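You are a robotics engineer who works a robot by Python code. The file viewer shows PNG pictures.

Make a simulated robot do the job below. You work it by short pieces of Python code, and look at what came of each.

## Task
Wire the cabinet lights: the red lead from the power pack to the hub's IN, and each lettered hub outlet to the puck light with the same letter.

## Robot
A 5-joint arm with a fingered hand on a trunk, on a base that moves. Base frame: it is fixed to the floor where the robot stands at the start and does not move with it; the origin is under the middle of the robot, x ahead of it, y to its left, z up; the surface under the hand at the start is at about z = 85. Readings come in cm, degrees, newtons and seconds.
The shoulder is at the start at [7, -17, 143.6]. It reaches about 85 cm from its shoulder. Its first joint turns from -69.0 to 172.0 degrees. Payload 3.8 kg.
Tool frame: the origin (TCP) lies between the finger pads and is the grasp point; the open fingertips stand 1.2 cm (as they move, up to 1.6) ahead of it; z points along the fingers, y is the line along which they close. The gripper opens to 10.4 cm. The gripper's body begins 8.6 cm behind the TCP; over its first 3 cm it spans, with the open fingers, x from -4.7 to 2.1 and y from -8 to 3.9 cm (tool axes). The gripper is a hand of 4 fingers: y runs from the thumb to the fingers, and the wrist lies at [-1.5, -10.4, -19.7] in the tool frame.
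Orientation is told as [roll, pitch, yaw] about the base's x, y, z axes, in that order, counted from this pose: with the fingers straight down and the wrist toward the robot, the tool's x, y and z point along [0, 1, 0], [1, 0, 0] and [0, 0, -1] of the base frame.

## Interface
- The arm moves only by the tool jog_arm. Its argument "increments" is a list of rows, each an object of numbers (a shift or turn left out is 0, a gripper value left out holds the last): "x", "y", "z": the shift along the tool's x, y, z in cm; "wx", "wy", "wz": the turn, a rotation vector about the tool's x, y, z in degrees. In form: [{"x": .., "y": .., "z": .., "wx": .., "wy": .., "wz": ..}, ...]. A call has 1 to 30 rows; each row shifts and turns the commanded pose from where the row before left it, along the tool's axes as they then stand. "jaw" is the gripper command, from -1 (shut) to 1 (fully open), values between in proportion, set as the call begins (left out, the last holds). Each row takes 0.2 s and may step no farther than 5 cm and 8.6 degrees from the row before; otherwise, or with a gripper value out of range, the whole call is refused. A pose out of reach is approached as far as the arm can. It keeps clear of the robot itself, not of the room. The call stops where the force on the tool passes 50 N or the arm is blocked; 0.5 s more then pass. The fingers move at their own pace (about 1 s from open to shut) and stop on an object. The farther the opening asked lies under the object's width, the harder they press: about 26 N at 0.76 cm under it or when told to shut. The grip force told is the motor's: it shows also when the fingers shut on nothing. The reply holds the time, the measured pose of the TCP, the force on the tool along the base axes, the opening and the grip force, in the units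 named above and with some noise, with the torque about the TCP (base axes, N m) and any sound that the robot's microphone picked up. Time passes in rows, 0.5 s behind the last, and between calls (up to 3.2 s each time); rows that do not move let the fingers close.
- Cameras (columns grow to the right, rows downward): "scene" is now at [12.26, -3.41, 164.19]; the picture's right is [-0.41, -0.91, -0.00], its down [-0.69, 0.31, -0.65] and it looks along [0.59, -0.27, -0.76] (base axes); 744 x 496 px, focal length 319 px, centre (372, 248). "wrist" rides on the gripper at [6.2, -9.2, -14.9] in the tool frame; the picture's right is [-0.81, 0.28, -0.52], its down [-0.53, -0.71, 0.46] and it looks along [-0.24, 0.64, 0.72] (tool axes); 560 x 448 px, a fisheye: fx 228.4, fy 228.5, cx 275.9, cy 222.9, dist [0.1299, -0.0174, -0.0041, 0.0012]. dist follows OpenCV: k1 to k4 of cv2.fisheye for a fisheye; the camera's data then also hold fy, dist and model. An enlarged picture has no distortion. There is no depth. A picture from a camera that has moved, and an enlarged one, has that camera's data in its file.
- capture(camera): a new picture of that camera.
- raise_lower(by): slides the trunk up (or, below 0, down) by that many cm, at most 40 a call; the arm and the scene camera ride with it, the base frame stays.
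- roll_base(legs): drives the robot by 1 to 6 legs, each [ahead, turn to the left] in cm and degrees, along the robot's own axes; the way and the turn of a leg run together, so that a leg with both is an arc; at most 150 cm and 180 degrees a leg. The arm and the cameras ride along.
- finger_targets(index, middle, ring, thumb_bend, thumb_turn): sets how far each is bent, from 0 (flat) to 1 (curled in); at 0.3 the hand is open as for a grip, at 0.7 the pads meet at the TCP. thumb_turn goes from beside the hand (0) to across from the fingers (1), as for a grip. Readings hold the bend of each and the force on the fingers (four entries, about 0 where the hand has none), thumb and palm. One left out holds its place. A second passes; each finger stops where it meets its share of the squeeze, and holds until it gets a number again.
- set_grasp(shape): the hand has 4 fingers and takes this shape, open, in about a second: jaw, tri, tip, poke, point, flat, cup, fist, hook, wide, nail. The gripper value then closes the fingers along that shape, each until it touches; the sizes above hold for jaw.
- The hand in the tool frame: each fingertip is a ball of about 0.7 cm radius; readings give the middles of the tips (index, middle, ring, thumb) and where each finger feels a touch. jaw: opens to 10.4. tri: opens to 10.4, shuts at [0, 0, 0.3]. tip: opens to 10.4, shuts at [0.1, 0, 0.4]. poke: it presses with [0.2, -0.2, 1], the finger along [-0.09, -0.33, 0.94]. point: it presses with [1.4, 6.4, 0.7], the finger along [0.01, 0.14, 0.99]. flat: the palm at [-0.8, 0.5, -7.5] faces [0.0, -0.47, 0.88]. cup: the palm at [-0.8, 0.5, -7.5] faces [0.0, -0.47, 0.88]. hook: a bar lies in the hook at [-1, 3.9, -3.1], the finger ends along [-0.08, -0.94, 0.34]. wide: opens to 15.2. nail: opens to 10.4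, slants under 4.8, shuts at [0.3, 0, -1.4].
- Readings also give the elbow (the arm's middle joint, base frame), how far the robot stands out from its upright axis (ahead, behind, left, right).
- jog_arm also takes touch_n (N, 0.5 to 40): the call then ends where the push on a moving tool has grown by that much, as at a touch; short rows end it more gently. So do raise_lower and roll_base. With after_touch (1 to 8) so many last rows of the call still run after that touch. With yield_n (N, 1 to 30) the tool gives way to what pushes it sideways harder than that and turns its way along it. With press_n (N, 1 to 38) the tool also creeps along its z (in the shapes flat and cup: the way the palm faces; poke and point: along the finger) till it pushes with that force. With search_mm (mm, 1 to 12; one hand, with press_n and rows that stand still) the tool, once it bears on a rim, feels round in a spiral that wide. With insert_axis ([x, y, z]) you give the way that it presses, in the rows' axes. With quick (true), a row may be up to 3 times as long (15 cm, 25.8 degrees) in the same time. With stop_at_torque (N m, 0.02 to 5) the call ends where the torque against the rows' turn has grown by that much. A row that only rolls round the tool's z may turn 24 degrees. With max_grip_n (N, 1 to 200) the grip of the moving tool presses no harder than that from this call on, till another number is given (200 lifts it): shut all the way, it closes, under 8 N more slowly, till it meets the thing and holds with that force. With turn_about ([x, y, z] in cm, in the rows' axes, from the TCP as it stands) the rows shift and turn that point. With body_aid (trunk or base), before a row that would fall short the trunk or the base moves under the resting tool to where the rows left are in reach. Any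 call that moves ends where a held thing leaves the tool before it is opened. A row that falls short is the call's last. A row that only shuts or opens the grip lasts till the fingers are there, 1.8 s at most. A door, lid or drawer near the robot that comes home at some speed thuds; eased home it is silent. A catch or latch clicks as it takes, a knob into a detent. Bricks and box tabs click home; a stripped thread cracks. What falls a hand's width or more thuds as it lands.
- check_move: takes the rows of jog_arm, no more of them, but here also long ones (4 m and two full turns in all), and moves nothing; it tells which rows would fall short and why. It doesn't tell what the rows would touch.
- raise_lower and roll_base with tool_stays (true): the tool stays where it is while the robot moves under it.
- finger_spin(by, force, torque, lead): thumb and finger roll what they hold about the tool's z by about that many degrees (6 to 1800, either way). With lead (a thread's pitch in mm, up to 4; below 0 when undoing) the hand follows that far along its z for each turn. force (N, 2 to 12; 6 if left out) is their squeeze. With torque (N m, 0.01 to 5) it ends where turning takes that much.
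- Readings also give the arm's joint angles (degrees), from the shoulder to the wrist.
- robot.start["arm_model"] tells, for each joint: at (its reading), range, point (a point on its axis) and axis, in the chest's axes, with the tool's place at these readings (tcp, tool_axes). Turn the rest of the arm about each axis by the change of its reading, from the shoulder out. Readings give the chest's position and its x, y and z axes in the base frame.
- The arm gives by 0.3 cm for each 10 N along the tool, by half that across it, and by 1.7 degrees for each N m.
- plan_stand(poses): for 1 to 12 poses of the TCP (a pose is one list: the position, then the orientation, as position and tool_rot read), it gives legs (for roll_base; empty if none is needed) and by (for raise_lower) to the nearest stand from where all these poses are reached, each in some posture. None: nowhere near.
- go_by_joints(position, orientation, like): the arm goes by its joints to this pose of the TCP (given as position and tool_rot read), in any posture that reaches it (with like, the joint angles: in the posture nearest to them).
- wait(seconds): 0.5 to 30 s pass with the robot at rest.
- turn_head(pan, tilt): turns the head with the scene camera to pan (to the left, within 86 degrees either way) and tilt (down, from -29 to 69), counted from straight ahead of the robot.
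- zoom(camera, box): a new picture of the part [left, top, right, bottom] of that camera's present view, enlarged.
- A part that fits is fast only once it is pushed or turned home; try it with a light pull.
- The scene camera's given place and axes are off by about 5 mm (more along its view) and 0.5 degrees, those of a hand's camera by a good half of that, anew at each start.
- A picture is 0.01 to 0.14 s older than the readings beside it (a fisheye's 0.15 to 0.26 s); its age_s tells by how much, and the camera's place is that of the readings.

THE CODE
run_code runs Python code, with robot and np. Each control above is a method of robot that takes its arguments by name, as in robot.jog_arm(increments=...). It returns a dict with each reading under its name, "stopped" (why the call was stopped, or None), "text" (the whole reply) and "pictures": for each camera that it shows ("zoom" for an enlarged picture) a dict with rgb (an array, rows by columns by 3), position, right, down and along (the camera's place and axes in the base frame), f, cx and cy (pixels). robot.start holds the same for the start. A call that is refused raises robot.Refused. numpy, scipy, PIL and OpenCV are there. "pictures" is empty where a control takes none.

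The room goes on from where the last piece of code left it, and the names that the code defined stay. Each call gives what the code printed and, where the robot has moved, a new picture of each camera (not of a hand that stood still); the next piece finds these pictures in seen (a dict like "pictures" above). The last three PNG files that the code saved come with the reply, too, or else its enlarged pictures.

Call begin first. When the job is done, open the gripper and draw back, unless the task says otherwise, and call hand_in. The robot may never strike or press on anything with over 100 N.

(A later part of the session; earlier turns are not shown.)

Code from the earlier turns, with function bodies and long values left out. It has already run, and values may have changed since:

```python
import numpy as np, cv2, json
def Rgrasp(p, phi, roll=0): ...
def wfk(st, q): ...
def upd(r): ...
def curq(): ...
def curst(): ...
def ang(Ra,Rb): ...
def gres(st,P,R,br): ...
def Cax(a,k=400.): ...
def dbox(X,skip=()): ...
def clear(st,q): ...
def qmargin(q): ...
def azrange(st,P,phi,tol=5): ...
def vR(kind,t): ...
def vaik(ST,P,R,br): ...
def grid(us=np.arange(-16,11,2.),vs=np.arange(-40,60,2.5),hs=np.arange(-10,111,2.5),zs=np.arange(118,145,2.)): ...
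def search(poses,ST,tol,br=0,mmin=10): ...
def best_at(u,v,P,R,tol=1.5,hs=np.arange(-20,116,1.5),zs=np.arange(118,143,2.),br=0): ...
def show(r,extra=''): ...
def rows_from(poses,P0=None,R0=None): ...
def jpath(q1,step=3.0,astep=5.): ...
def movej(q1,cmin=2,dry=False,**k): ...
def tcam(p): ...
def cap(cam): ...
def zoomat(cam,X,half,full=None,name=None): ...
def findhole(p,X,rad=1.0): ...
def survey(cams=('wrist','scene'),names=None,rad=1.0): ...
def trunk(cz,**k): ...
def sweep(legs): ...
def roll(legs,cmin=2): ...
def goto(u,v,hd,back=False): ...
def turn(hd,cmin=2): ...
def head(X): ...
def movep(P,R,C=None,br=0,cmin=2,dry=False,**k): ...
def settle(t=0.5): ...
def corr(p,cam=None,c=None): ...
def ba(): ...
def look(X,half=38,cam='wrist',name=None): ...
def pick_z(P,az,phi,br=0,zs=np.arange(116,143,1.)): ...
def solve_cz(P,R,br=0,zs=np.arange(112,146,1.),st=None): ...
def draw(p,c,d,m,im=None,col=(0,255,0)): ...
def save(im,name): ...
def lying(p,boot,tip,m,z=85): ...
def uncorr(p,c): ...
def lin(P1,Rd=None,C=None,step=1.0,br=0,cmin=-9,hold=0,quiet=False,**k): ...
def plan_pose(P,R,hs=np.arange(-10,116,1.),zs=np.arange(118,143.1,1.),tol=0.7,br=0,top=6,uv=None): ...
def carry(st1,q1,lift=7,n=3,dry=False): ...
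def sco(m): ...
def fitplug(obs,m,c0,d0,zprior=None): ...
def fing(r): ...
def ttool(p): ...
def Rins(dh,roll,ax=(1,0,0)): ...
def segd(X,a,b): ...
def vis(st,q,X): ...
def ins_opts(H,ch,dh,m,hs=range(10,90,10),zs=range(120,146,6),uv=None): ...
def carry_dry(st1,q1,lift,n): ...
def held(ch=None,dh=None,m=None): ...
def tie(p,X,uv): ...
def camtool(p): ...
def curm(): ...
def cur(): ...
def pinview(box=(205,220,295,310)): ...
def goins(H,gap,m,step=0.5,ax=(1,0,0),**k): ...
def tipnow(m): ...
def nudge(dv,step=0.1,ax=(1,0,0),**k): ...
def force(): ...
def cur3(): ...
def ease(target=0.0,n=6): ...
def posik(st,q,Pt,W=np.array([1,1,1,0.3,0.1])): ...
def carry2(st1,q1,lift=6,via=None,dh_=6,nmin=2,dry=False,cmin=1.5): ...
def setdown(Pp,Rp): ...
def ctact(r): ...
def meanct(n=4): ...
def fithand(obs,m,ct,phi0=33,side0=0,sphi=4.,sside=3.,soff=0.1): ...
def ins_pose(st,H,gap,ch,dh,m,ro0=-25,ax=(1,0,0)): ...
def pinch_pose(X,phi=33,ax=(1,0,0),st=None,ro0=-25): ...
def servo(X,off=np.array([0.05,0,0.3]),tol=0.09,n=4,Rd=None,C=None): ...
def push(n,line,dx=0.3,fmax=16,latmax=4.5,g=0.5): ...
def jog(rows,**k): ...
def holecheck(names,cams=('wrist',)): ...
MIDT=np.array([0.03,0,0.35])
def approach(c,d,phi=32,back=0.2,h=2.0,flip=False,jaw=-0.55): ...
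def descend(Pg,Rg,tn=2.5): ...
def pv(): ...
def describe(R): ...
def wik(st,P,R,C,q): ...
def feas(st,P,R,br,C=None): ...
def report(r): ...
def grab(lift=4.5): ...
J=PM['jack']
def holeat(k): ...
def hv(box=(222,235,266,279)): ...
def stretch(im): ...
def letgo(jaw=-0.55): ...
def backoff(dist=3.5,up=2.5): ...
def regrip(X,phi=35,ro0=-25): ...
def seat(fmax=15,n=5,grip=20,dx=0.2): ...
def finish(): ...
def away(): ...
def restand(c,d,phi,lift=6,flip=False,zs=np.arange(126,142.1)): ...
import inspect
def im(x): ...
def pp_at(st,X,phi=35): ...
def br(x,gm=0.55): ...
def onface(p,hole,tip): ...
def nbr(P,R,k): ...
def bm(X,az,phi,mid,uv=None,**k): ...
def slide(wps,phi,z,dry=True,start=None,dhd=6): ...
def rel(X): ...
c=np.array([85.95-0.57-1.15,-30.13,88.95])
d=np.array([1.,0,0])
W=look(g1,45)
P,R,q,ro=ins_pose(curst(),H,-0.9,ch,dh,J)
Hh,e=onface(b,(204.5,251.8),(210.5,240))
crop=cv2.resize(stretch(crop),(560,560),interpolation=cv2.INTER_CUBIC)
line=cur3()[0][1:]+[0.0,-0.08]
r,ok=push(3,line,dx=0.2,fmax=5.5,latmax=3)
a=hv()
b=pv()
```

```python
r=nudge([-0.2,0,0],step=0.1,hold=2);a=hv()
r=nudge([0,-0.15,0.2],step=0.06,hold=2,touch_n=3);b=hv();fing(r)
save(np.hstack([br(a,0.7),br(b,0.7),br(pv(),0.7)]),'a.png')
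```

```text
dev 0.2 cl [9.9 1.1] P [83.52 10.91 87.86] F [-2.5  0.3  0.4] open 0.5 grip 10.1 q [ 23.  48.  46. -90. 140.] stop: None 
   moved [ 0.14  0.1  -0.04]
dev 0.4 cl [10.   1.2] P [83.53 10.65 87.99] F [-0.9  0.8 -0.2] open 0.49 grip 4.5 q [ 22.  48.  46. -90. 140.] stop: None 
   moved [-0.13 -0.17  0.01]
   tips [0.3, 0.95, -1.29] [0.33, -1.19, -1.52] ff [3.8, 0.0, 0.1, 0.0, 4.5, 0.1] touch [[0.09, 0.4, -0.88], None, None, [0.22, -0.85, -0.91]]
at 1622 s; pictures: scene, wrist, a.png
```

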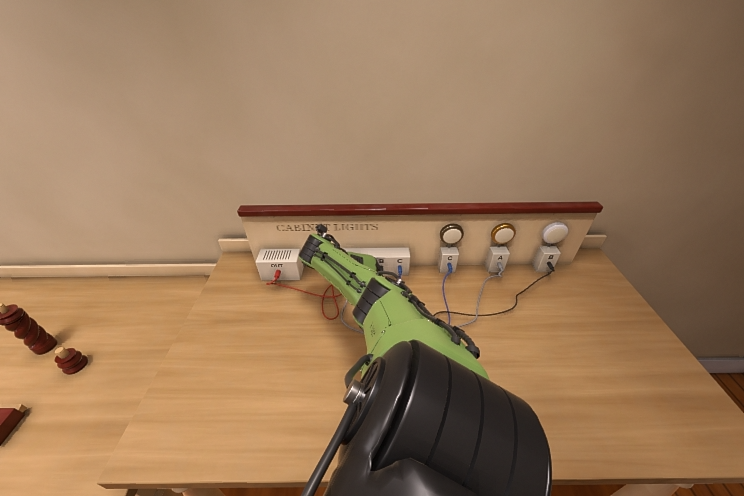

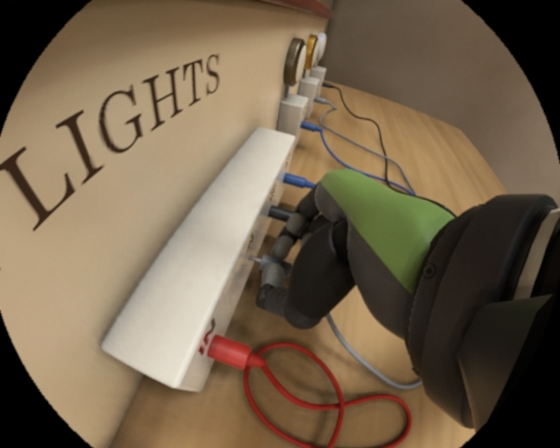

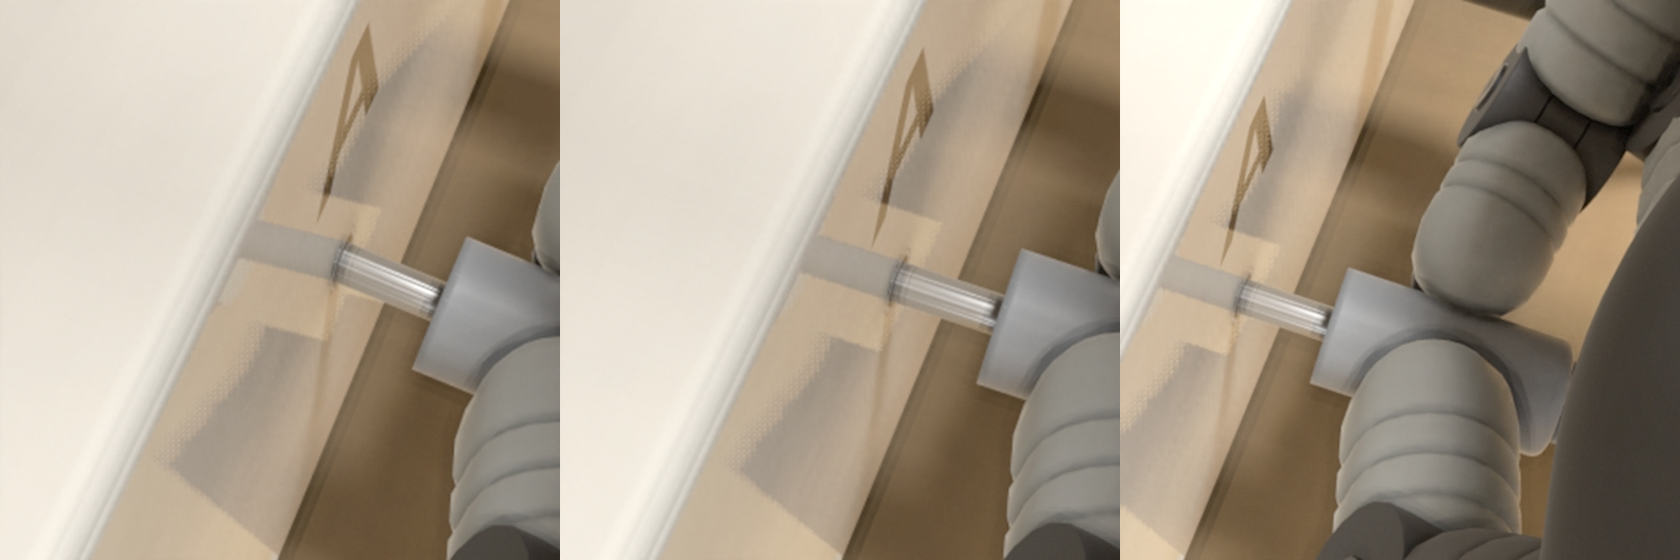

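```python
line=cur3()[0][1:]+[0.0,-0.04];ims=[]
for j in range(3):
    r,ok=push(1,line,dx=0.15,fmax=5,latmax=2.5);fing(r);ims.append(br(pv(),0.7))
    if not ok: break
save(np.hstack(ims),'a.png')
```

```text
0 P [83.49 10.67 87.94] F [-2.4  0.4  0.2] Fout 0.2 out 0.59 grip 10.3 open 0.5 [] None
   tips [0.3, 0.95, -1.29] [0.33, -1.19, -1.52] ff [7.7, 0.0, 0.0, 0.0, 8.0, 0.1] touch [[0.05, 0.31, -0.93], None, None, [0.19, -0.77, -0.76]]
0 P [83.63 10.75 88.06] F [-3.4 -0.1  0.4] Fout 0.3 out 0.58 grip 10.4 open 0.46 [] None
   tips [0.3, 0.95, -1.29] [0.33, -1.19, -1.52] ff [8.9, 0.0, 0.1, 0.0, 8.8, 0.1] touch [[0.07, 0.45, -0.96], None, None, [0.03, -0.69, -0.81]]
0 P [83.81 10.81 87.96] F [-4.5 -0.4  0.9] Fout 0.9 out 0.60 grip 9.6 open 0.46 [] None
   tips [0.43, 0.82, -1.4] [0.33, -1.19, -1.52] ff [9.1, 0.0, 0.0, 0.0, 8.7, 0.1] touch [[0.07, 0.41, -1.02], None, None, [-0.03, -0.7, -0.92]]
at 1625 s; pictures: scene, wrist, a.png
```

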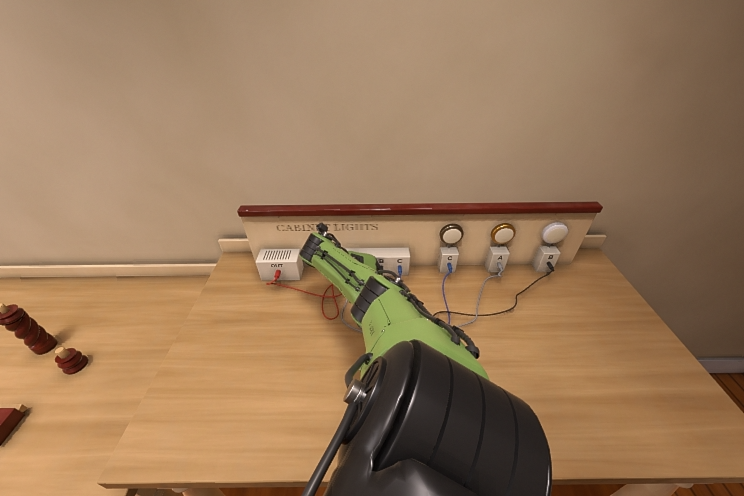

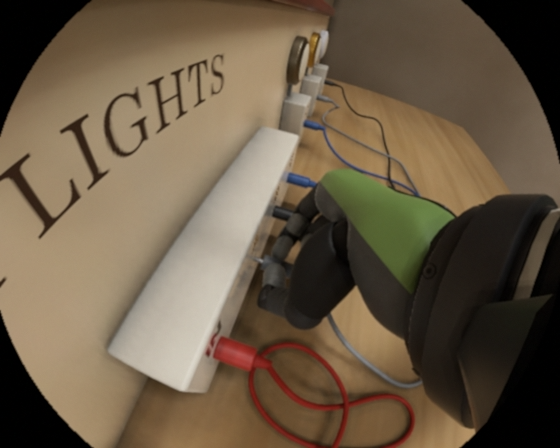

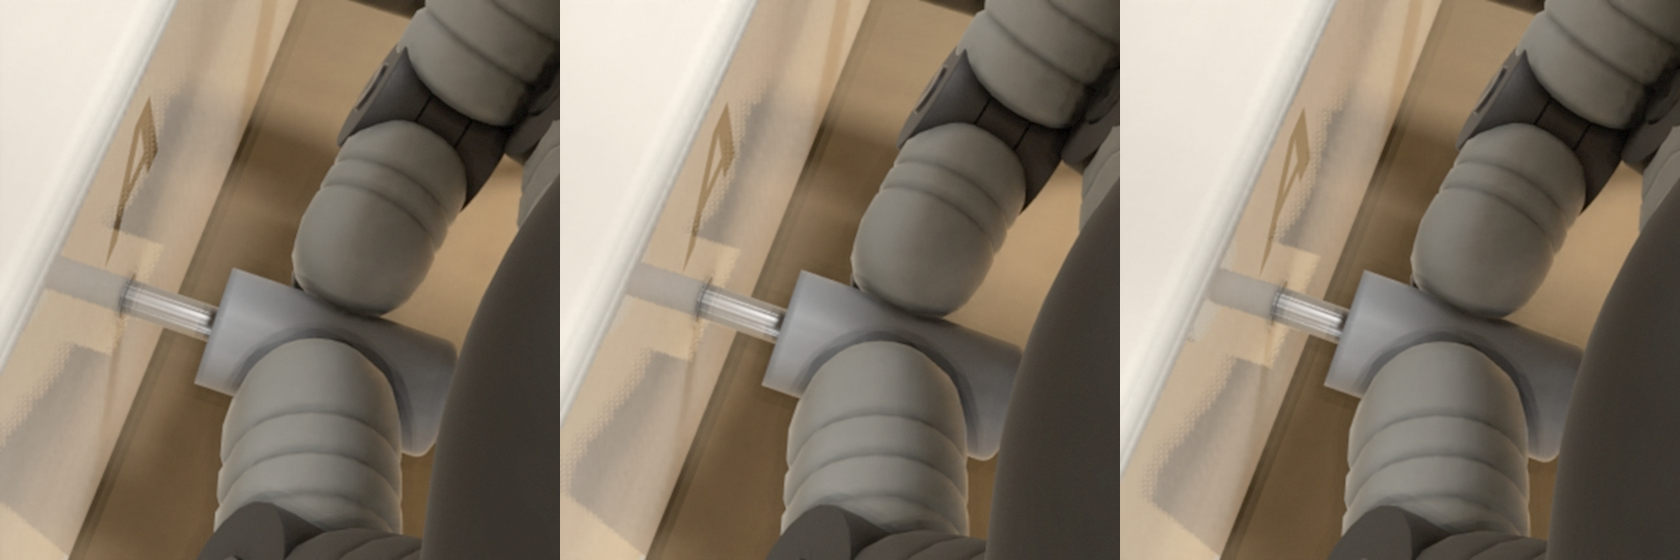

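```python
r,ok=push(1,line,dx=0.14,fmax=7,latmax=3);a=hv();print(np.round(clear(curst(),curq()),1))
r=letgo();b=hv()
r=backoff()
P,R=cur();r=lin(P+[-1.0,0,0.3],Rgrasp([1,0,0],32,0),C=Cax([1,0,0],30),step=0.6,touch_n=4)
r=robot.set_grasp(shape='tip');upd(r);MID=MIDT;show(r)
r=jog([{}]*5,jaw=-0.5);show(r);settle()
c=np.array([85.4-0.62-1.15,10.86,88.95]);d=np.array([1.,0,0])
W=look(c,42)
save(np.hstack([br(a,0.7),br(b,0.7),draw(W,c,d,J,im=br(W,0.7))]),'a.png')
```

```text
0 P [83.88 10.78 87.92] F [-5.4 -0.2  1.3] Fout 1.3 out 0.57 grip 10.2 open 0.51 [] None
[9.5 0.8]
[-0.2  0.5  2.1]
 P [83.82 10.67 87.81] F [-0.   0.2  0.5] open 2.37 grip 0.0 q [ 23.  48.  44. -89. 139.] stop: None 
!! out of reach, approached as far as the arm can: row 3 (row 3: the arm can't take that pose from this posture; short by 0.6 cm and 0.0 degrees)
dev 1.0 cl [9.6 1. ] P [83.55 10.62 88.69] F [ 0.6 -0.7  0.1] open 2.37 grip 0.1 q [ 22.  48.  47. -92. 139.] stop: short 
Traceback (most recent call last):
  File "code254", line 3, in <module>
    r=backoff()
  File "code130", line 8, in backoff
    assert not r['stopped'];return trunk(curst()[3]+up,touch_n=5)
           ^^^^^^^^^^^^^^^^
AssertionError
at 1630 s; pictures: scene, wrist, 2491_zoom.png, 2494_zoom.png
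```

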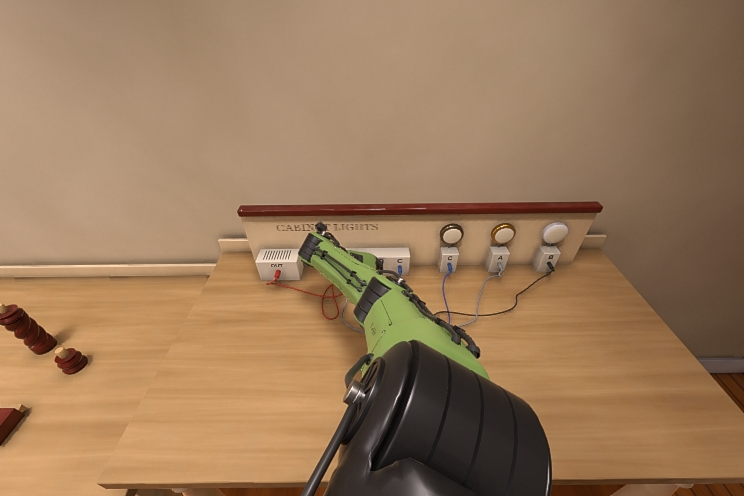

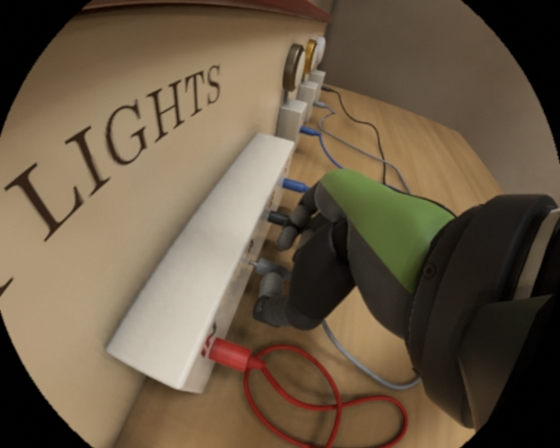

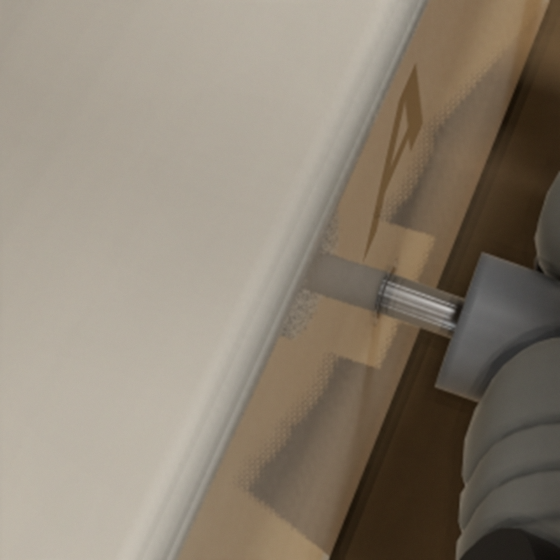

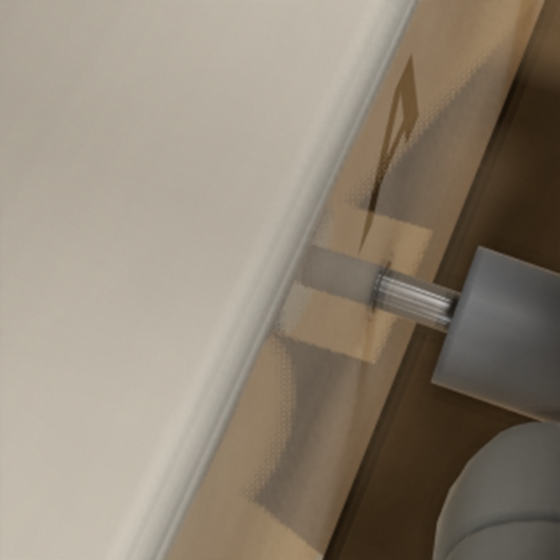

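```python
r=trunk(curst()[3]+2.0,touch_n=4);show(r)
P,R=cur();r=lin(P+[-2.0,0,0.6],Rgrasp([1,0,0],31,-1),C=Cax([1,0,0],30),step=0.5,touch_n=4)
print(curst())
for cz in (132,133,134,135,136):
    s=curst();s[3]=cz;print(cz,pp_at(s,np.array([83.1,10.86,88.95])),pp_at(s,np.array([83.9,10.86,88.95])))
```

```text
P [83.5  10.69 90.62] F [-0.5 -0.3  0.1] open 2.37 grip 0.0 q [ 22.  48.  48. -92. 139.] stop: None 
dev 3.9 cl [10.6  2.7] P [81.58 10.7  91.22] F [-0.3 -0.1 -0.6] open 2.37 grip 0.1 q [ 13.  49.  61. -97. 148.] stop: None 
[  4.82   4.03  68.99 133.26]
132 [(-0.7, array([ 12.,  49.,  60., -91., 152.]), 20)] [(-1.4, array([ 14.,  49.,  57., -89., 151.]), 21)]
133 [(-1.6, array([ 12.,  48.,  58., -89., 153.]), 19)] [(-2.3, array([ 14.,  48.,  55., -87., 152.]), 20)]
134 [(-2.5, array([ 12.,  47.,  56., -87., 153.]), 19)] [(-3.2, array([ 14.,  47.,  54., -85., 152.]), 20)]
135 [(-3.4, array([ 13.,  47.,  55., -85., 154.]), 18)] [(-4.1, array([ 14.,  47.,  52., -83., 153.]), 19)]
136 [(-4.4, array([ 13.,  46.,  53., -83., 154.]), 18)] [(-5.1, array([ 15.,  46.,  50., -81., 154.]), 18)]
at 1633 s; pictures: scene, wrist
```

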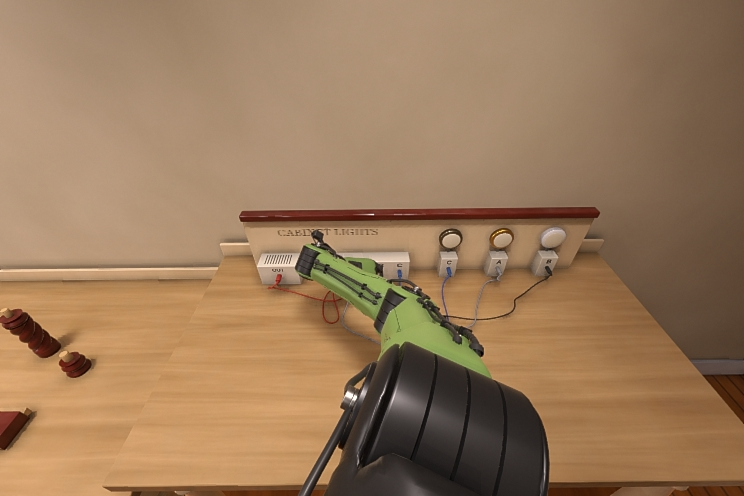

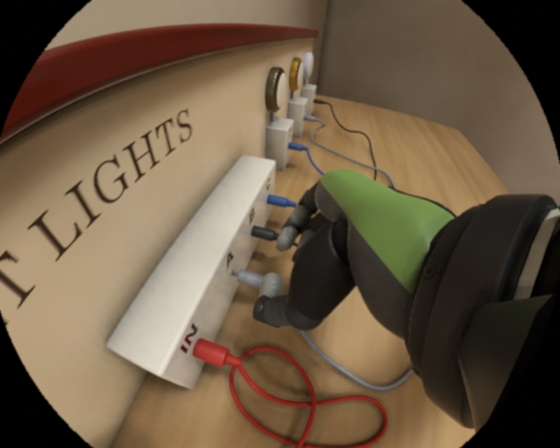

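```python
r=trunk(134.6,touch_n=4)
P,R=cur();r=lin(P+[-0.4,0,1.3],Rgrasp([1,0,0],33,-1),C=Cax([1,0,0],30),step=0.5,touch_n=4)
assert cur3()[0][2]>93.3
r=robot.set_grasp(shape='tip');upd(r);MID=MIDT;show(r)
r=jog([{}]*5,jaw=-0.5);show(r);settle()
c=np.array([85.4-0.68-1.15,10.86,88.95]);d=np.array([1.,0,0])
W=look(c,42)
save(draw(W,c,d,J,im=br(W,0.7)),'a.png')
```

```text
dev 4.2 cl [13.9  5.5] P [81.17 10.85 93.76] F [-0.   0.5  0.6] open 2.37 grip 0.0 q [ 10.  49.  66. -99. 150.] stop: None 
 P [81.19 10.84 93.75] F [ 0.2 -0.3  0.1] open 9.35 grip 0.1 q [ 10.  49.  66. -99. 150.] stop: None 
 P [81.19 10.84 93.75] F [-0.2 -0.   0.1] open 2.59 grip 0.2 q [ 10.  49.  66. -99. 150.] stop: None
at 1640 s; pictures: scene, wrist, a.png
```

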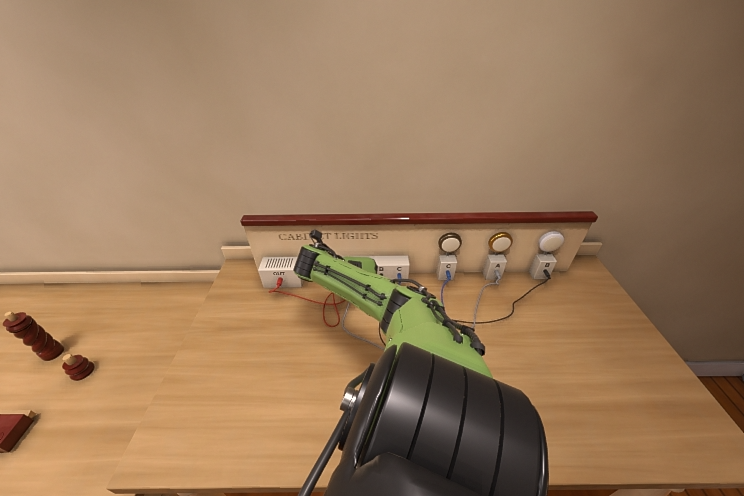

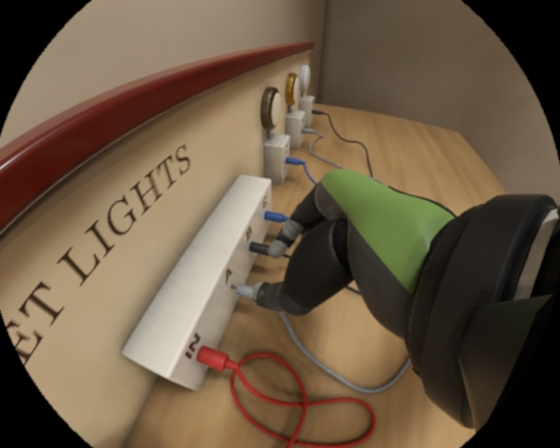

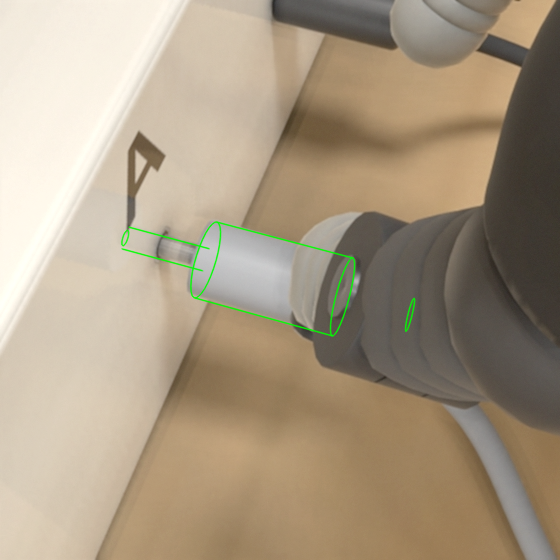

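```python
X=np.array([c[0]+0.03-0.5,10.86,88.92])
regrip(X,ro0=-3)
a=pinview((228,232,292,296));save(br(a,0.7),'a.png');print(force())
```

```text
roll -3.1 [ 13.  47.  55. -85. 154.] [13.3  2.9]
dev 2.4 cl [14.1  4. ] P [82.37 10.79 91.27] F [ 0.2 -0.4  0.2] open 2.59 grip 0.0 q [ 11.  48.  61. -91. 153.] stop: None 
dev 0.4 cl [13.3  2.9] P [83.   10.7  89.28] F [ 0.1 -0.5 -0.1] open 2.59 grip 0.1 q [ 12.  47.  55. -86. 154.] stop: None 
  err [-0.    0.16 -0.11]
  err [-0.02 -0.06  0.11]
[ 0.3 -0.2 -0.7]
at 1645 s; pictures: scene, wrist, a.png
```

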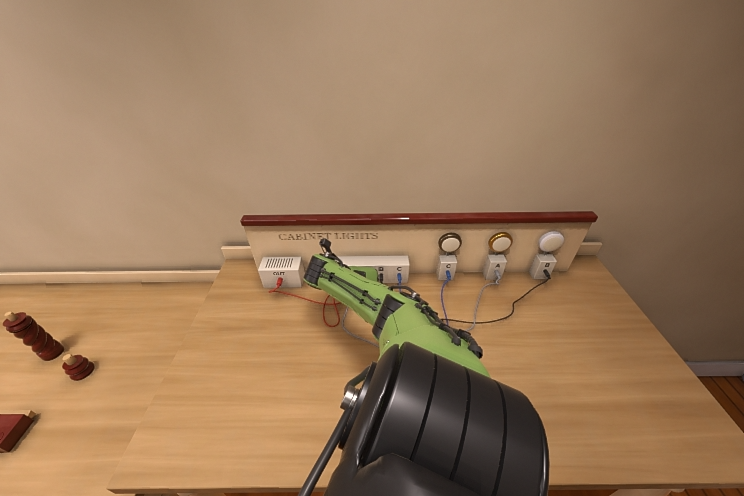

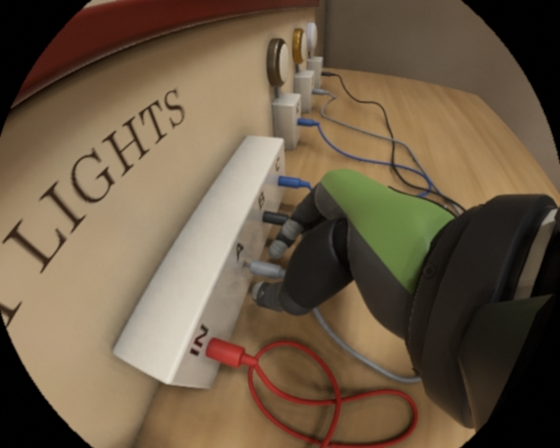

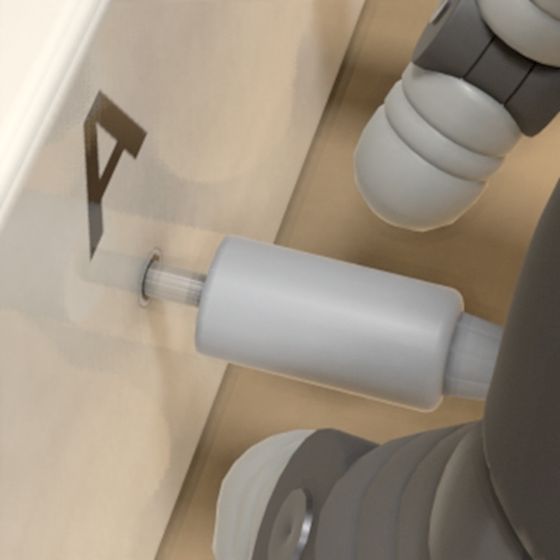

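```python
r,line=seat(fmax=17.5,n=5)
```

```text
P [82.94 10.91 89.05] F [-0.1 -0.5  0.2] open 0.75 grip 20.1 q [ 13.  47.  55. -86. 154.] stop: None 
   tips [0.11, 0.87, 0.46] [-0.02, -1.1, 0.2] ff [19.2, 0.1, 0.1, 0.0, 18.3, 0.1] touch [[0.2, 0.54, 0.24], None, None, [0.09, -0.59, 0.33]]
0 P [82.9  10.75 89.12] F [-2.8 -0.5  0.3] Fout 0.3 out -0.02 grip 20.0 open 0.75 [] None
1 P [83.   10.79 89.05] F [-6.5 -1.2  0.2] Fout 0.3 out -0.05 grip 19.9 open 0.75 [] None
0 P [83.15 10.97 89.03] F [-10.2  -2.6   1.1] Fout 1.2 out -0.03 grip 20.3 open 0.76 [] None
1 P [83.2  10.95 89.05] F [-12.   -2.4   1.2] Fout 1.4 out -0.04 grip 20.3 open 0.76 [] None
0 P [83.3  10.93 89.03] F [-15.6  -2.5   2.5] Fout 2.7 out -0.01 grip 20.2 open 0.76 [] None
1 P [83.52 11.08 89.19] F [-16.3  -1.3   4. ] Fout 4.0 out -0.00 grip 20.3 open 0.7 [] None
0 P [83.53 10.98 89.02] F [-18.3  -1.4   5.1] Fout 5.2 out -0.04 grip 19.7 open 0.7 [] None
at 1655 s; pictures: scene, wrist, a.png
```

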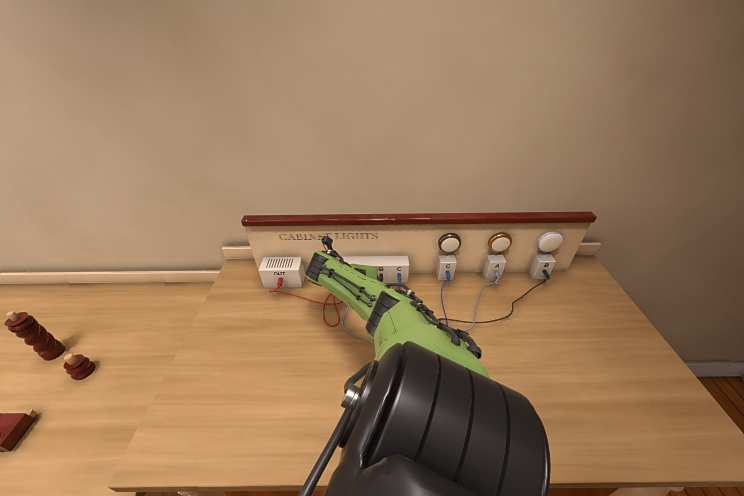

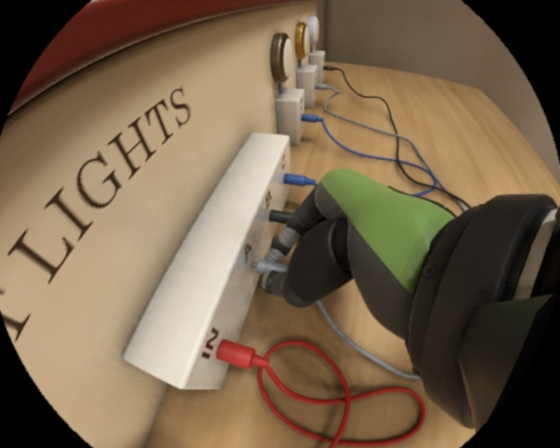

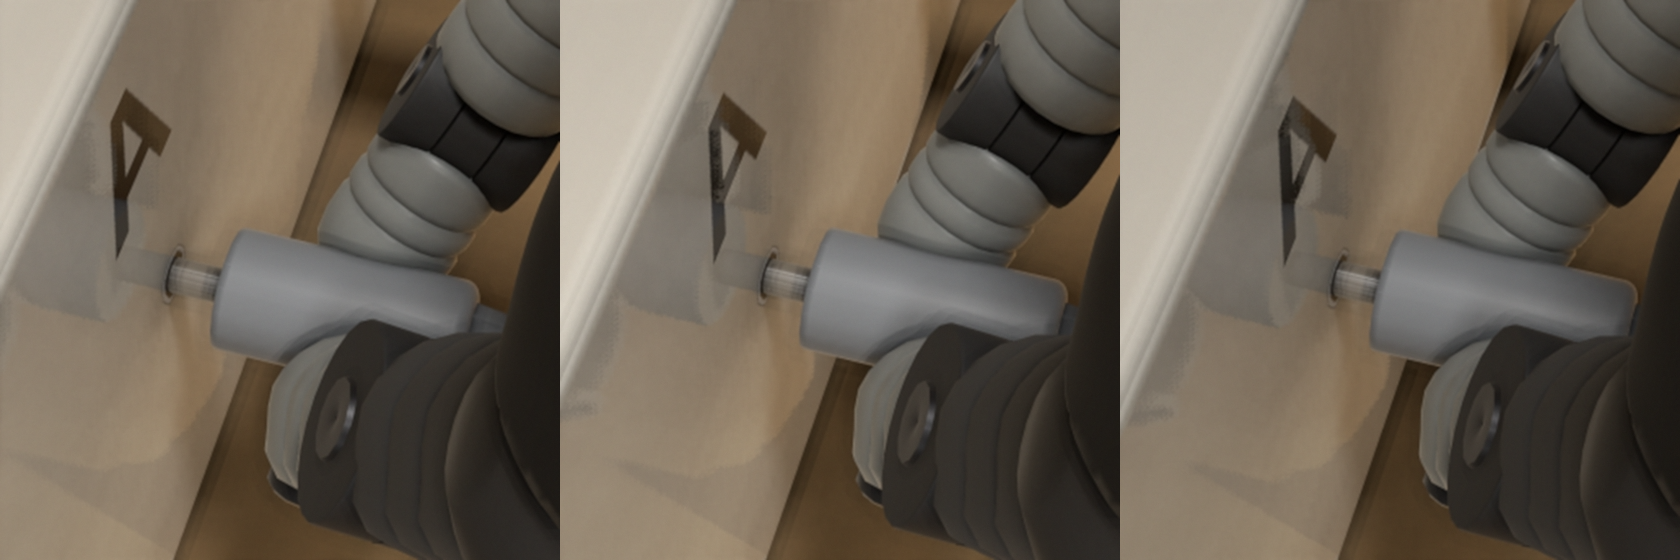

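```python
ease(-0.5,n=3)
r=jog([{}]*5,jaw=-0.55);show(r);settle()
a=pinview((228,232,292,296));W=a
print(cur3()[0]);save(br(a,0.7),'a.png')
```

```text
ease -0.5 [-11.5  -0.7   4.1] None
ease -0.46 [-2.6 -1.4  4.2] None
ease -0.09 [-1.1 -0.5  4.7] None
 P [83.42 10.99 89.06] F [-0.2  0.   0.6] open 2.17 grip 0.1 q [ 14.  47.  53. -84. 154.] stop: None 
[83.46 10.94 89.01]
at 1662 s; pictures: scene, wrist, a.png
```

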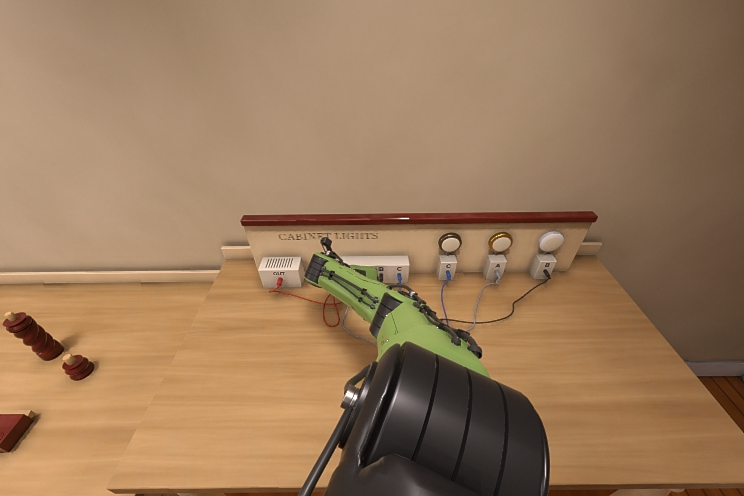

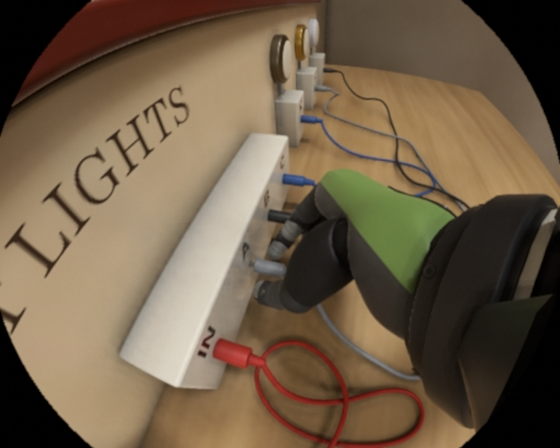

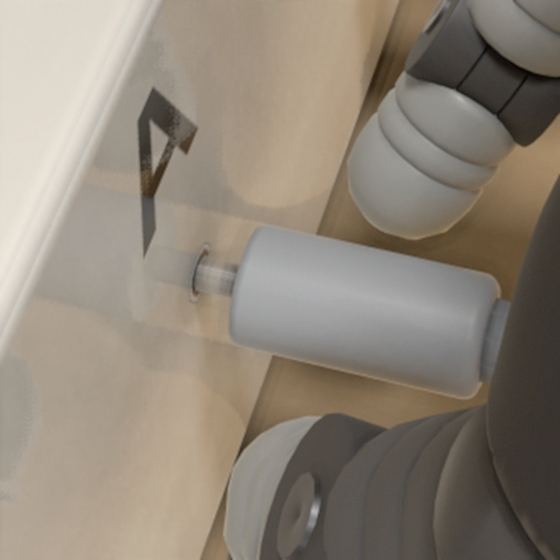

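```python
r=jog([{}]*3,jaw=-0.5)
servo(np.array([83.25,10.83,89.02]),tol=0.07,n=5)
a0=pinview((228,232,292,296));print(cur3()[0])
r=jog([{}]*7,jaw=-1,max_grip_n=22);show(r);fing(r)
line=cur3()[0][1:];ims=[br(a0,0.7)]
for j in range(7):
    F=force();line=line+np.clip([F[1]*0.015,F[2]*0.015],-0.04,0.04)
    r,ok=push(1,line,dx=0.2,fmax=17.5,latmax=3.5)
    if j in (3,6) or not ok: ims.append(br(pinview((228,232,292,296)),0.7))
    if not ok: break
save(np.hstack(ims),'a.png')
```

```text
err [-0.42 -0.13  0.23]
!! out of reach, approached as far as the arm can: row 1 (row 1: the arm can't take that pose from this posture; short by 0.4 cm and 0.0 degrees)
short
[83.45 10.94 89.01]
 P [83.42 11.   89.02] F [-0.6 -0.5  0.2] open 0.54 grip 13.0 q [ 14.  47.  53. -84. 154.] stop: None 
   tips [0.12, 0.88, 0.39] [-0.1, -1.06, 0.22] ff [10.2, 0.0, 0.0, 0.0, 8.6, 0.0] touch [[0.29, 0.5, 0.31], None, None, [0.22, -0.58, 0.09]]
0 P [83.56 10.94 88.81] F [-4.8 -0.3  0.2] Fout 0.2 out -0.25 grip 21.8 open 0.42 [] None
0 P [83.55 10.9  88.86] F [-7.9 -1.6  0.2] Fout 0.3 out -0.23 grip 21.8 open 0.41 [] None
0 P [83.6  10.9  88.87] F [-9.4 -2.4 -1.4] Fout -1.2 out -0.20 grip 22.0 open 0.39 [] None
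0 P [83.79 10.96 88.84] F [-14.8  -1.7  -1.9] Fout -1.7 out -0.28 grip 21.9 open 0.38 [] None
0 P [83.87 11.06 88.76] F [-15.1  -1.4  -2.7] Fout -2.6 out -0.26 grip 21.9 open 0.38 [] None
0 P [84.01 10.98 88.88] F [-15.3   0.1  -4.1] Fout -4.1 out -0.28 grip 22.3 open 0.36 [] None
at 1673 s; pictures: scene, wrist, a.png
```

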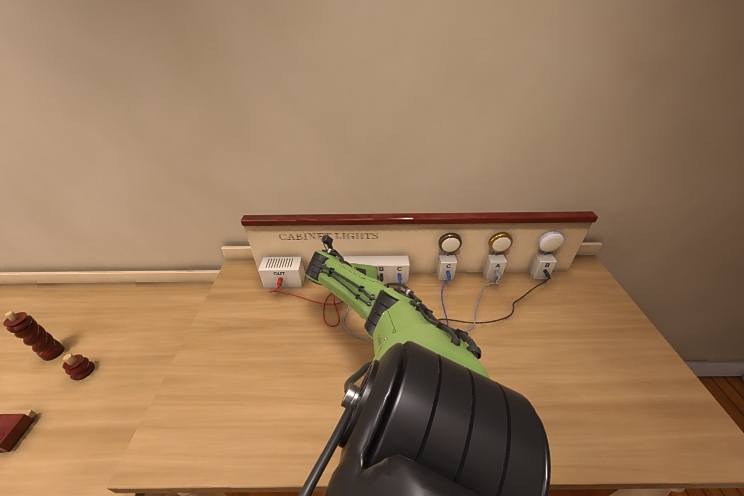

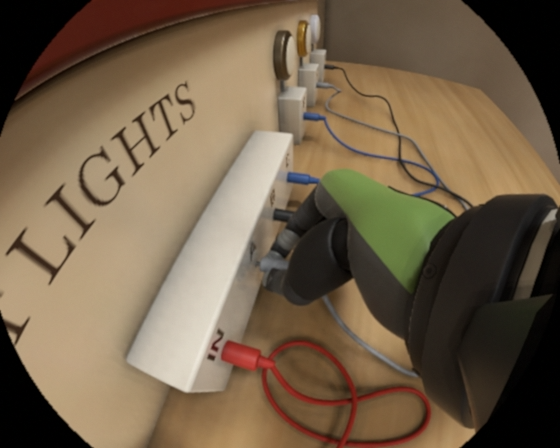

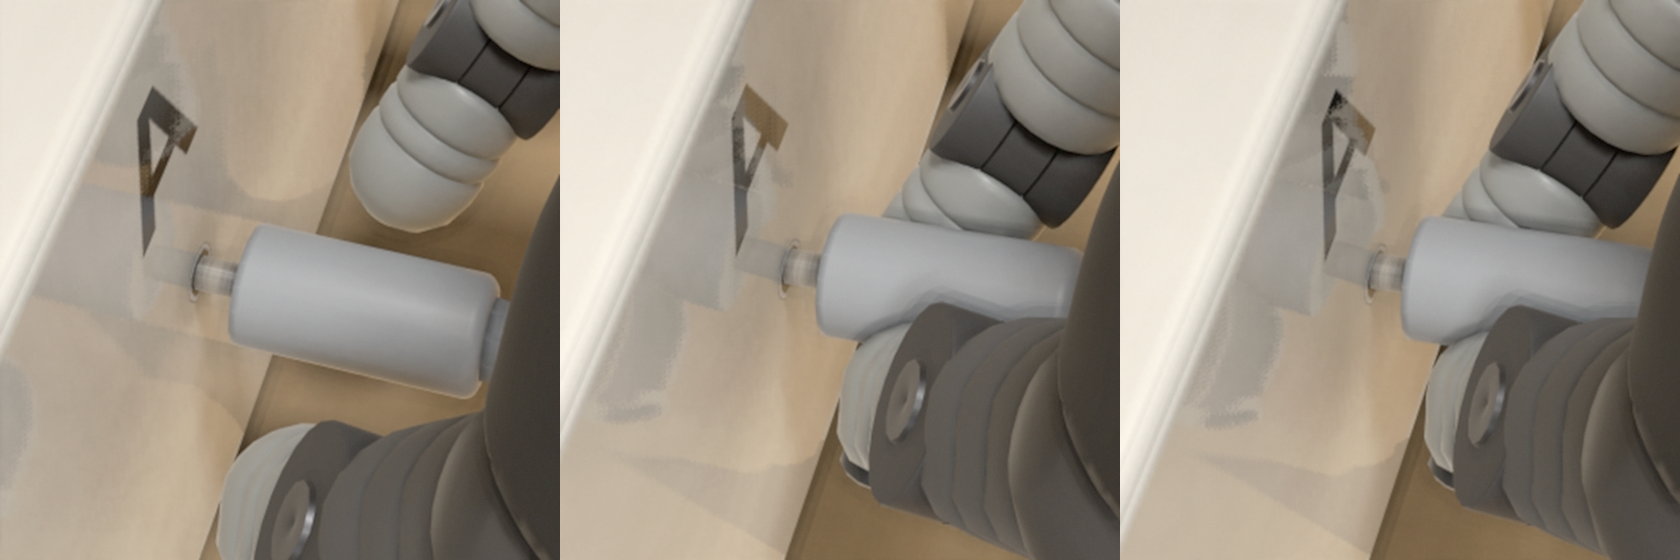

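```python
try: ease(-0.5,n=3)
except Exception as e: print(e)
r=jog([{}]*5,jaw=-0.5);show(r);settle()
r=trunk(curst()[3]+3,touch_n=4);show(r);settle()
P,R=cur();st=curst()
for dv in ([-0.4,0,0.3],[0,0,0.5],[-0.5,0,0],[0.5,0,0],[0,0.5,0],[0,-0.5,0],[-2,0,2]):
    off=wfk(st,curq())[0]-P;o=feas(st,P+np.array(dv)+off,R,0,Cax([1,0,0],400))
    rows=rows_from([(P+np.array(dv),o[0])])
    t=robot.check_move(increments=rows)['text'];print(dv,o[1].round(0),t[:300].replace('\n',' | '))
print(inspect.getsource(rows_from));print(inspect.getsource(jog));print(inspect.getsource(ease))
a=pinview((215,225,295,305));save(br(a,0.7),'a.png')
```

```text
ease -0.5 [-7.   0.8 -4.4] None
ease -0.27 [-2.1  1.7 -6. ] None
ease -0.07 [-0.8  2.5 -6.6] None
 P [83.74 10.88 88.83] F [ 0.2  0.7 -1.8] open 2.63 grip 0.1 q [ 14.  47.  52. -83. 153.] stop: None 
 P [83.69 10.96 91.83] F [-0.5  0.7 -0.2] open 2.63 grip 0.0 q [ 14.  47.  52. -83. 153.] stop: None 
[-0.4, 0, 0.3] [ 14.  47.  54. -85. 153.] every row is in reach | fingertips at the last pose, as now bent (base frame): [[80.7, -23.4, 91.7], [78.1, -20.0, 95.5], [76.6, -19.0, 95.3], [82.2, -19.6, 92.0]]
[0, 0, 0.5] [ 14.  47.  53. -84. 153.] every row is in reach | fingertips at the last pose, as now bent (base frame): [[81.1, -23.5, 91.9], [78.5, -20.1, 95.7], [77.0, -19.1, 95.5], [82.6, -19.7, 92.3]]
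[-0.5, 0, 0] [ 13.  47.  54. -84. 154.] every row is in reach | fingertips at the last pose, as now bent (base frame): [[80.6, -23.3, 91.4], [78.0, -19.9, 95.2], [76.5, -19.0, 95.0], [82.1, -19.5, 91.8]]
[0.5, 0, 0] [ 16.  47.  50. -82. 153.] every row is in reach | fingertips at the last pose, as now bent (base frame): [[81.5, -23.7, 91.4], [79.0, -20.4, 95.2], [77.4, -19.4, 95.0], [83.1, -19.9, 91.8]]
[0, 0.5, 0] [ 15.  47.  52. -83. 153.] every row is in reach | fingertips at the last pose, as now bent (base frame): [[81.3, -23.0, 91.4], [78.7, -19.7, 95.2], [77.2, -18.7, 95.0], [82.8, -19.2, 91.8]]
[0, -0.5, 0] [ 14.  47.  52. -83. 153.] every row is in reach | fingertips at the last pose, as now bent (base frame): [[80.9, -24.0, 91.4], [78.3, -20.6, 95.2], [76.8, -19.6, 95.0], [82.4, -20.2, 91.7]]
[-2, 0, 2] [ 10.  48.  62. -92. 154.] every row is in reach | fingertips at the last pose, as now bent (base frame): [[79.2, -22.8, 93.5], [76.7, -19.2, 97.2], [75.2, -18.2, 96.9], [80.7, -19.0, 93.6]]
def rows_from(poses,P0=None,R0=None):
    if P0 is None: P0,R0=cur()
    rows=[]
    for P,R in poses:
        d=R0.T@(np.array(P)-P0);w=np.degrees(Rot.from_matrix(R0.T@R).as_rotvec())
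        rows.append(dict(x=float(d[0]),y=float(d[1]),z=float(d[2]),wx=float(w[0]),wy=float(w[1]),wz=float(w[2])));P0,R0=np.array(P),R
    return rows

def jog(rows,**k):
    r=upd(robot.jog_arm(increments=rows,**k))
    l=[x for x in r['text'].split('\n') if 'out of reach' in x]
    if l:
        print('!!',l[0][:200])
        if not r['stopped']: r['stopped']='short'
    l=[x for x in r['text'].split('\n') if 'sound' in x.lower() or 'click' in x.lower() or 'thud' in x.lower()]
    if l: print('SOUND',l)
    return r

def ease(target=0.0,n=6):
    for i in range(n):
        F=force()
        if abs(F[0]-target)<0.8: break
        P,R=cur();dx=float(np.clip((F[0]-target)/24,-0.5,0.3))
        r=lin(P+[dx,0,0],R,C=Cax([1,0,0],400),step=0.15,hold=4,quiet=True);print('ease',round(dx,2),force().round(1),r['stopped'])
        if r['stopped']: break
at 1683 s; pictures: scene, wrist, a.png
```

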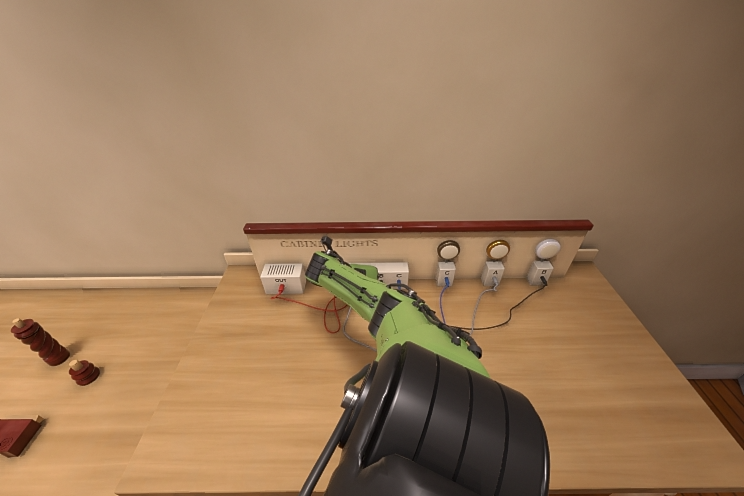

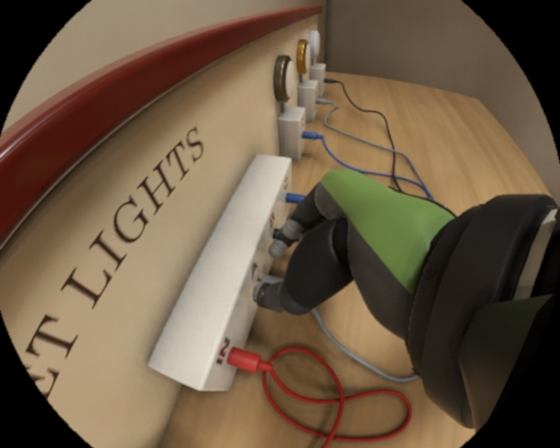

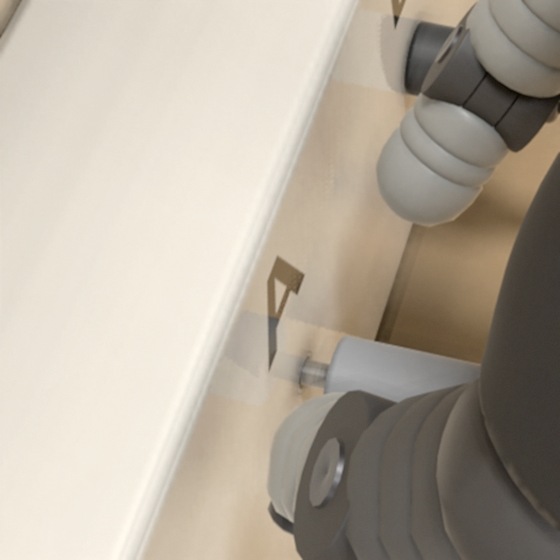

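```python
P,R=cur();r=lin(P+[-2.2,-0.1,0.3],R,C=Cax([1,0,0],100),step=0.5,touch_n=3);assert not r['stopped']
r=trunk(133.5,touch_n=3);assert not r['stopped'];settle()
W=look([83.8,10.86,88.95],36)
c=np.array([83.82,10.86,88.95]);g=draw(W,c,d,J,im=br(W,0.7))
X=np.array([c[0]-1.6,10.86,88.93])
regrip(X,ro0=-3)
a=pinview((218,222,298,302));save(np.hstack([g,br(a,0.7)]),'a.png');print(force(),cur3()[0])
```

```text
dev 2.1 cl [13.   3.3] P [81.6  10.84 92.1 ] F [ 0.1 -0.4  0.3] open 2.63 grip 0.0 q [ 10.  47.  60. -89. 155.] stop: None 
roll -1.5 [ 11.  47.  59. -89. 154.] [14.2  3.7]
dev 2.3 cl [14.4  4. ] P [81.56 10.8  90.99] F [-0.1 -0.1 -0.6] open 2.63 grip 0.0 q [ 10.  48.  64. -94. 153.] stop: None 
dev 0.3 cl [14.2  3.7] P [82.16 11.05 89.16] F [-0.   0.6  0. ] open 2.63 grip 0.0 q [ 11.  47.  60. -89. 154.] stop: None 
  err [-0.14 -0.23 -0.03]
  err [0.1  0.01 0.11]
  err [ 0.04  0.03 -0.06]
[-0.39 -0.37 -0.1 ] [81.97 10.83 89.21]
at 1694 s; pictures: scene, wrist, a.png
```

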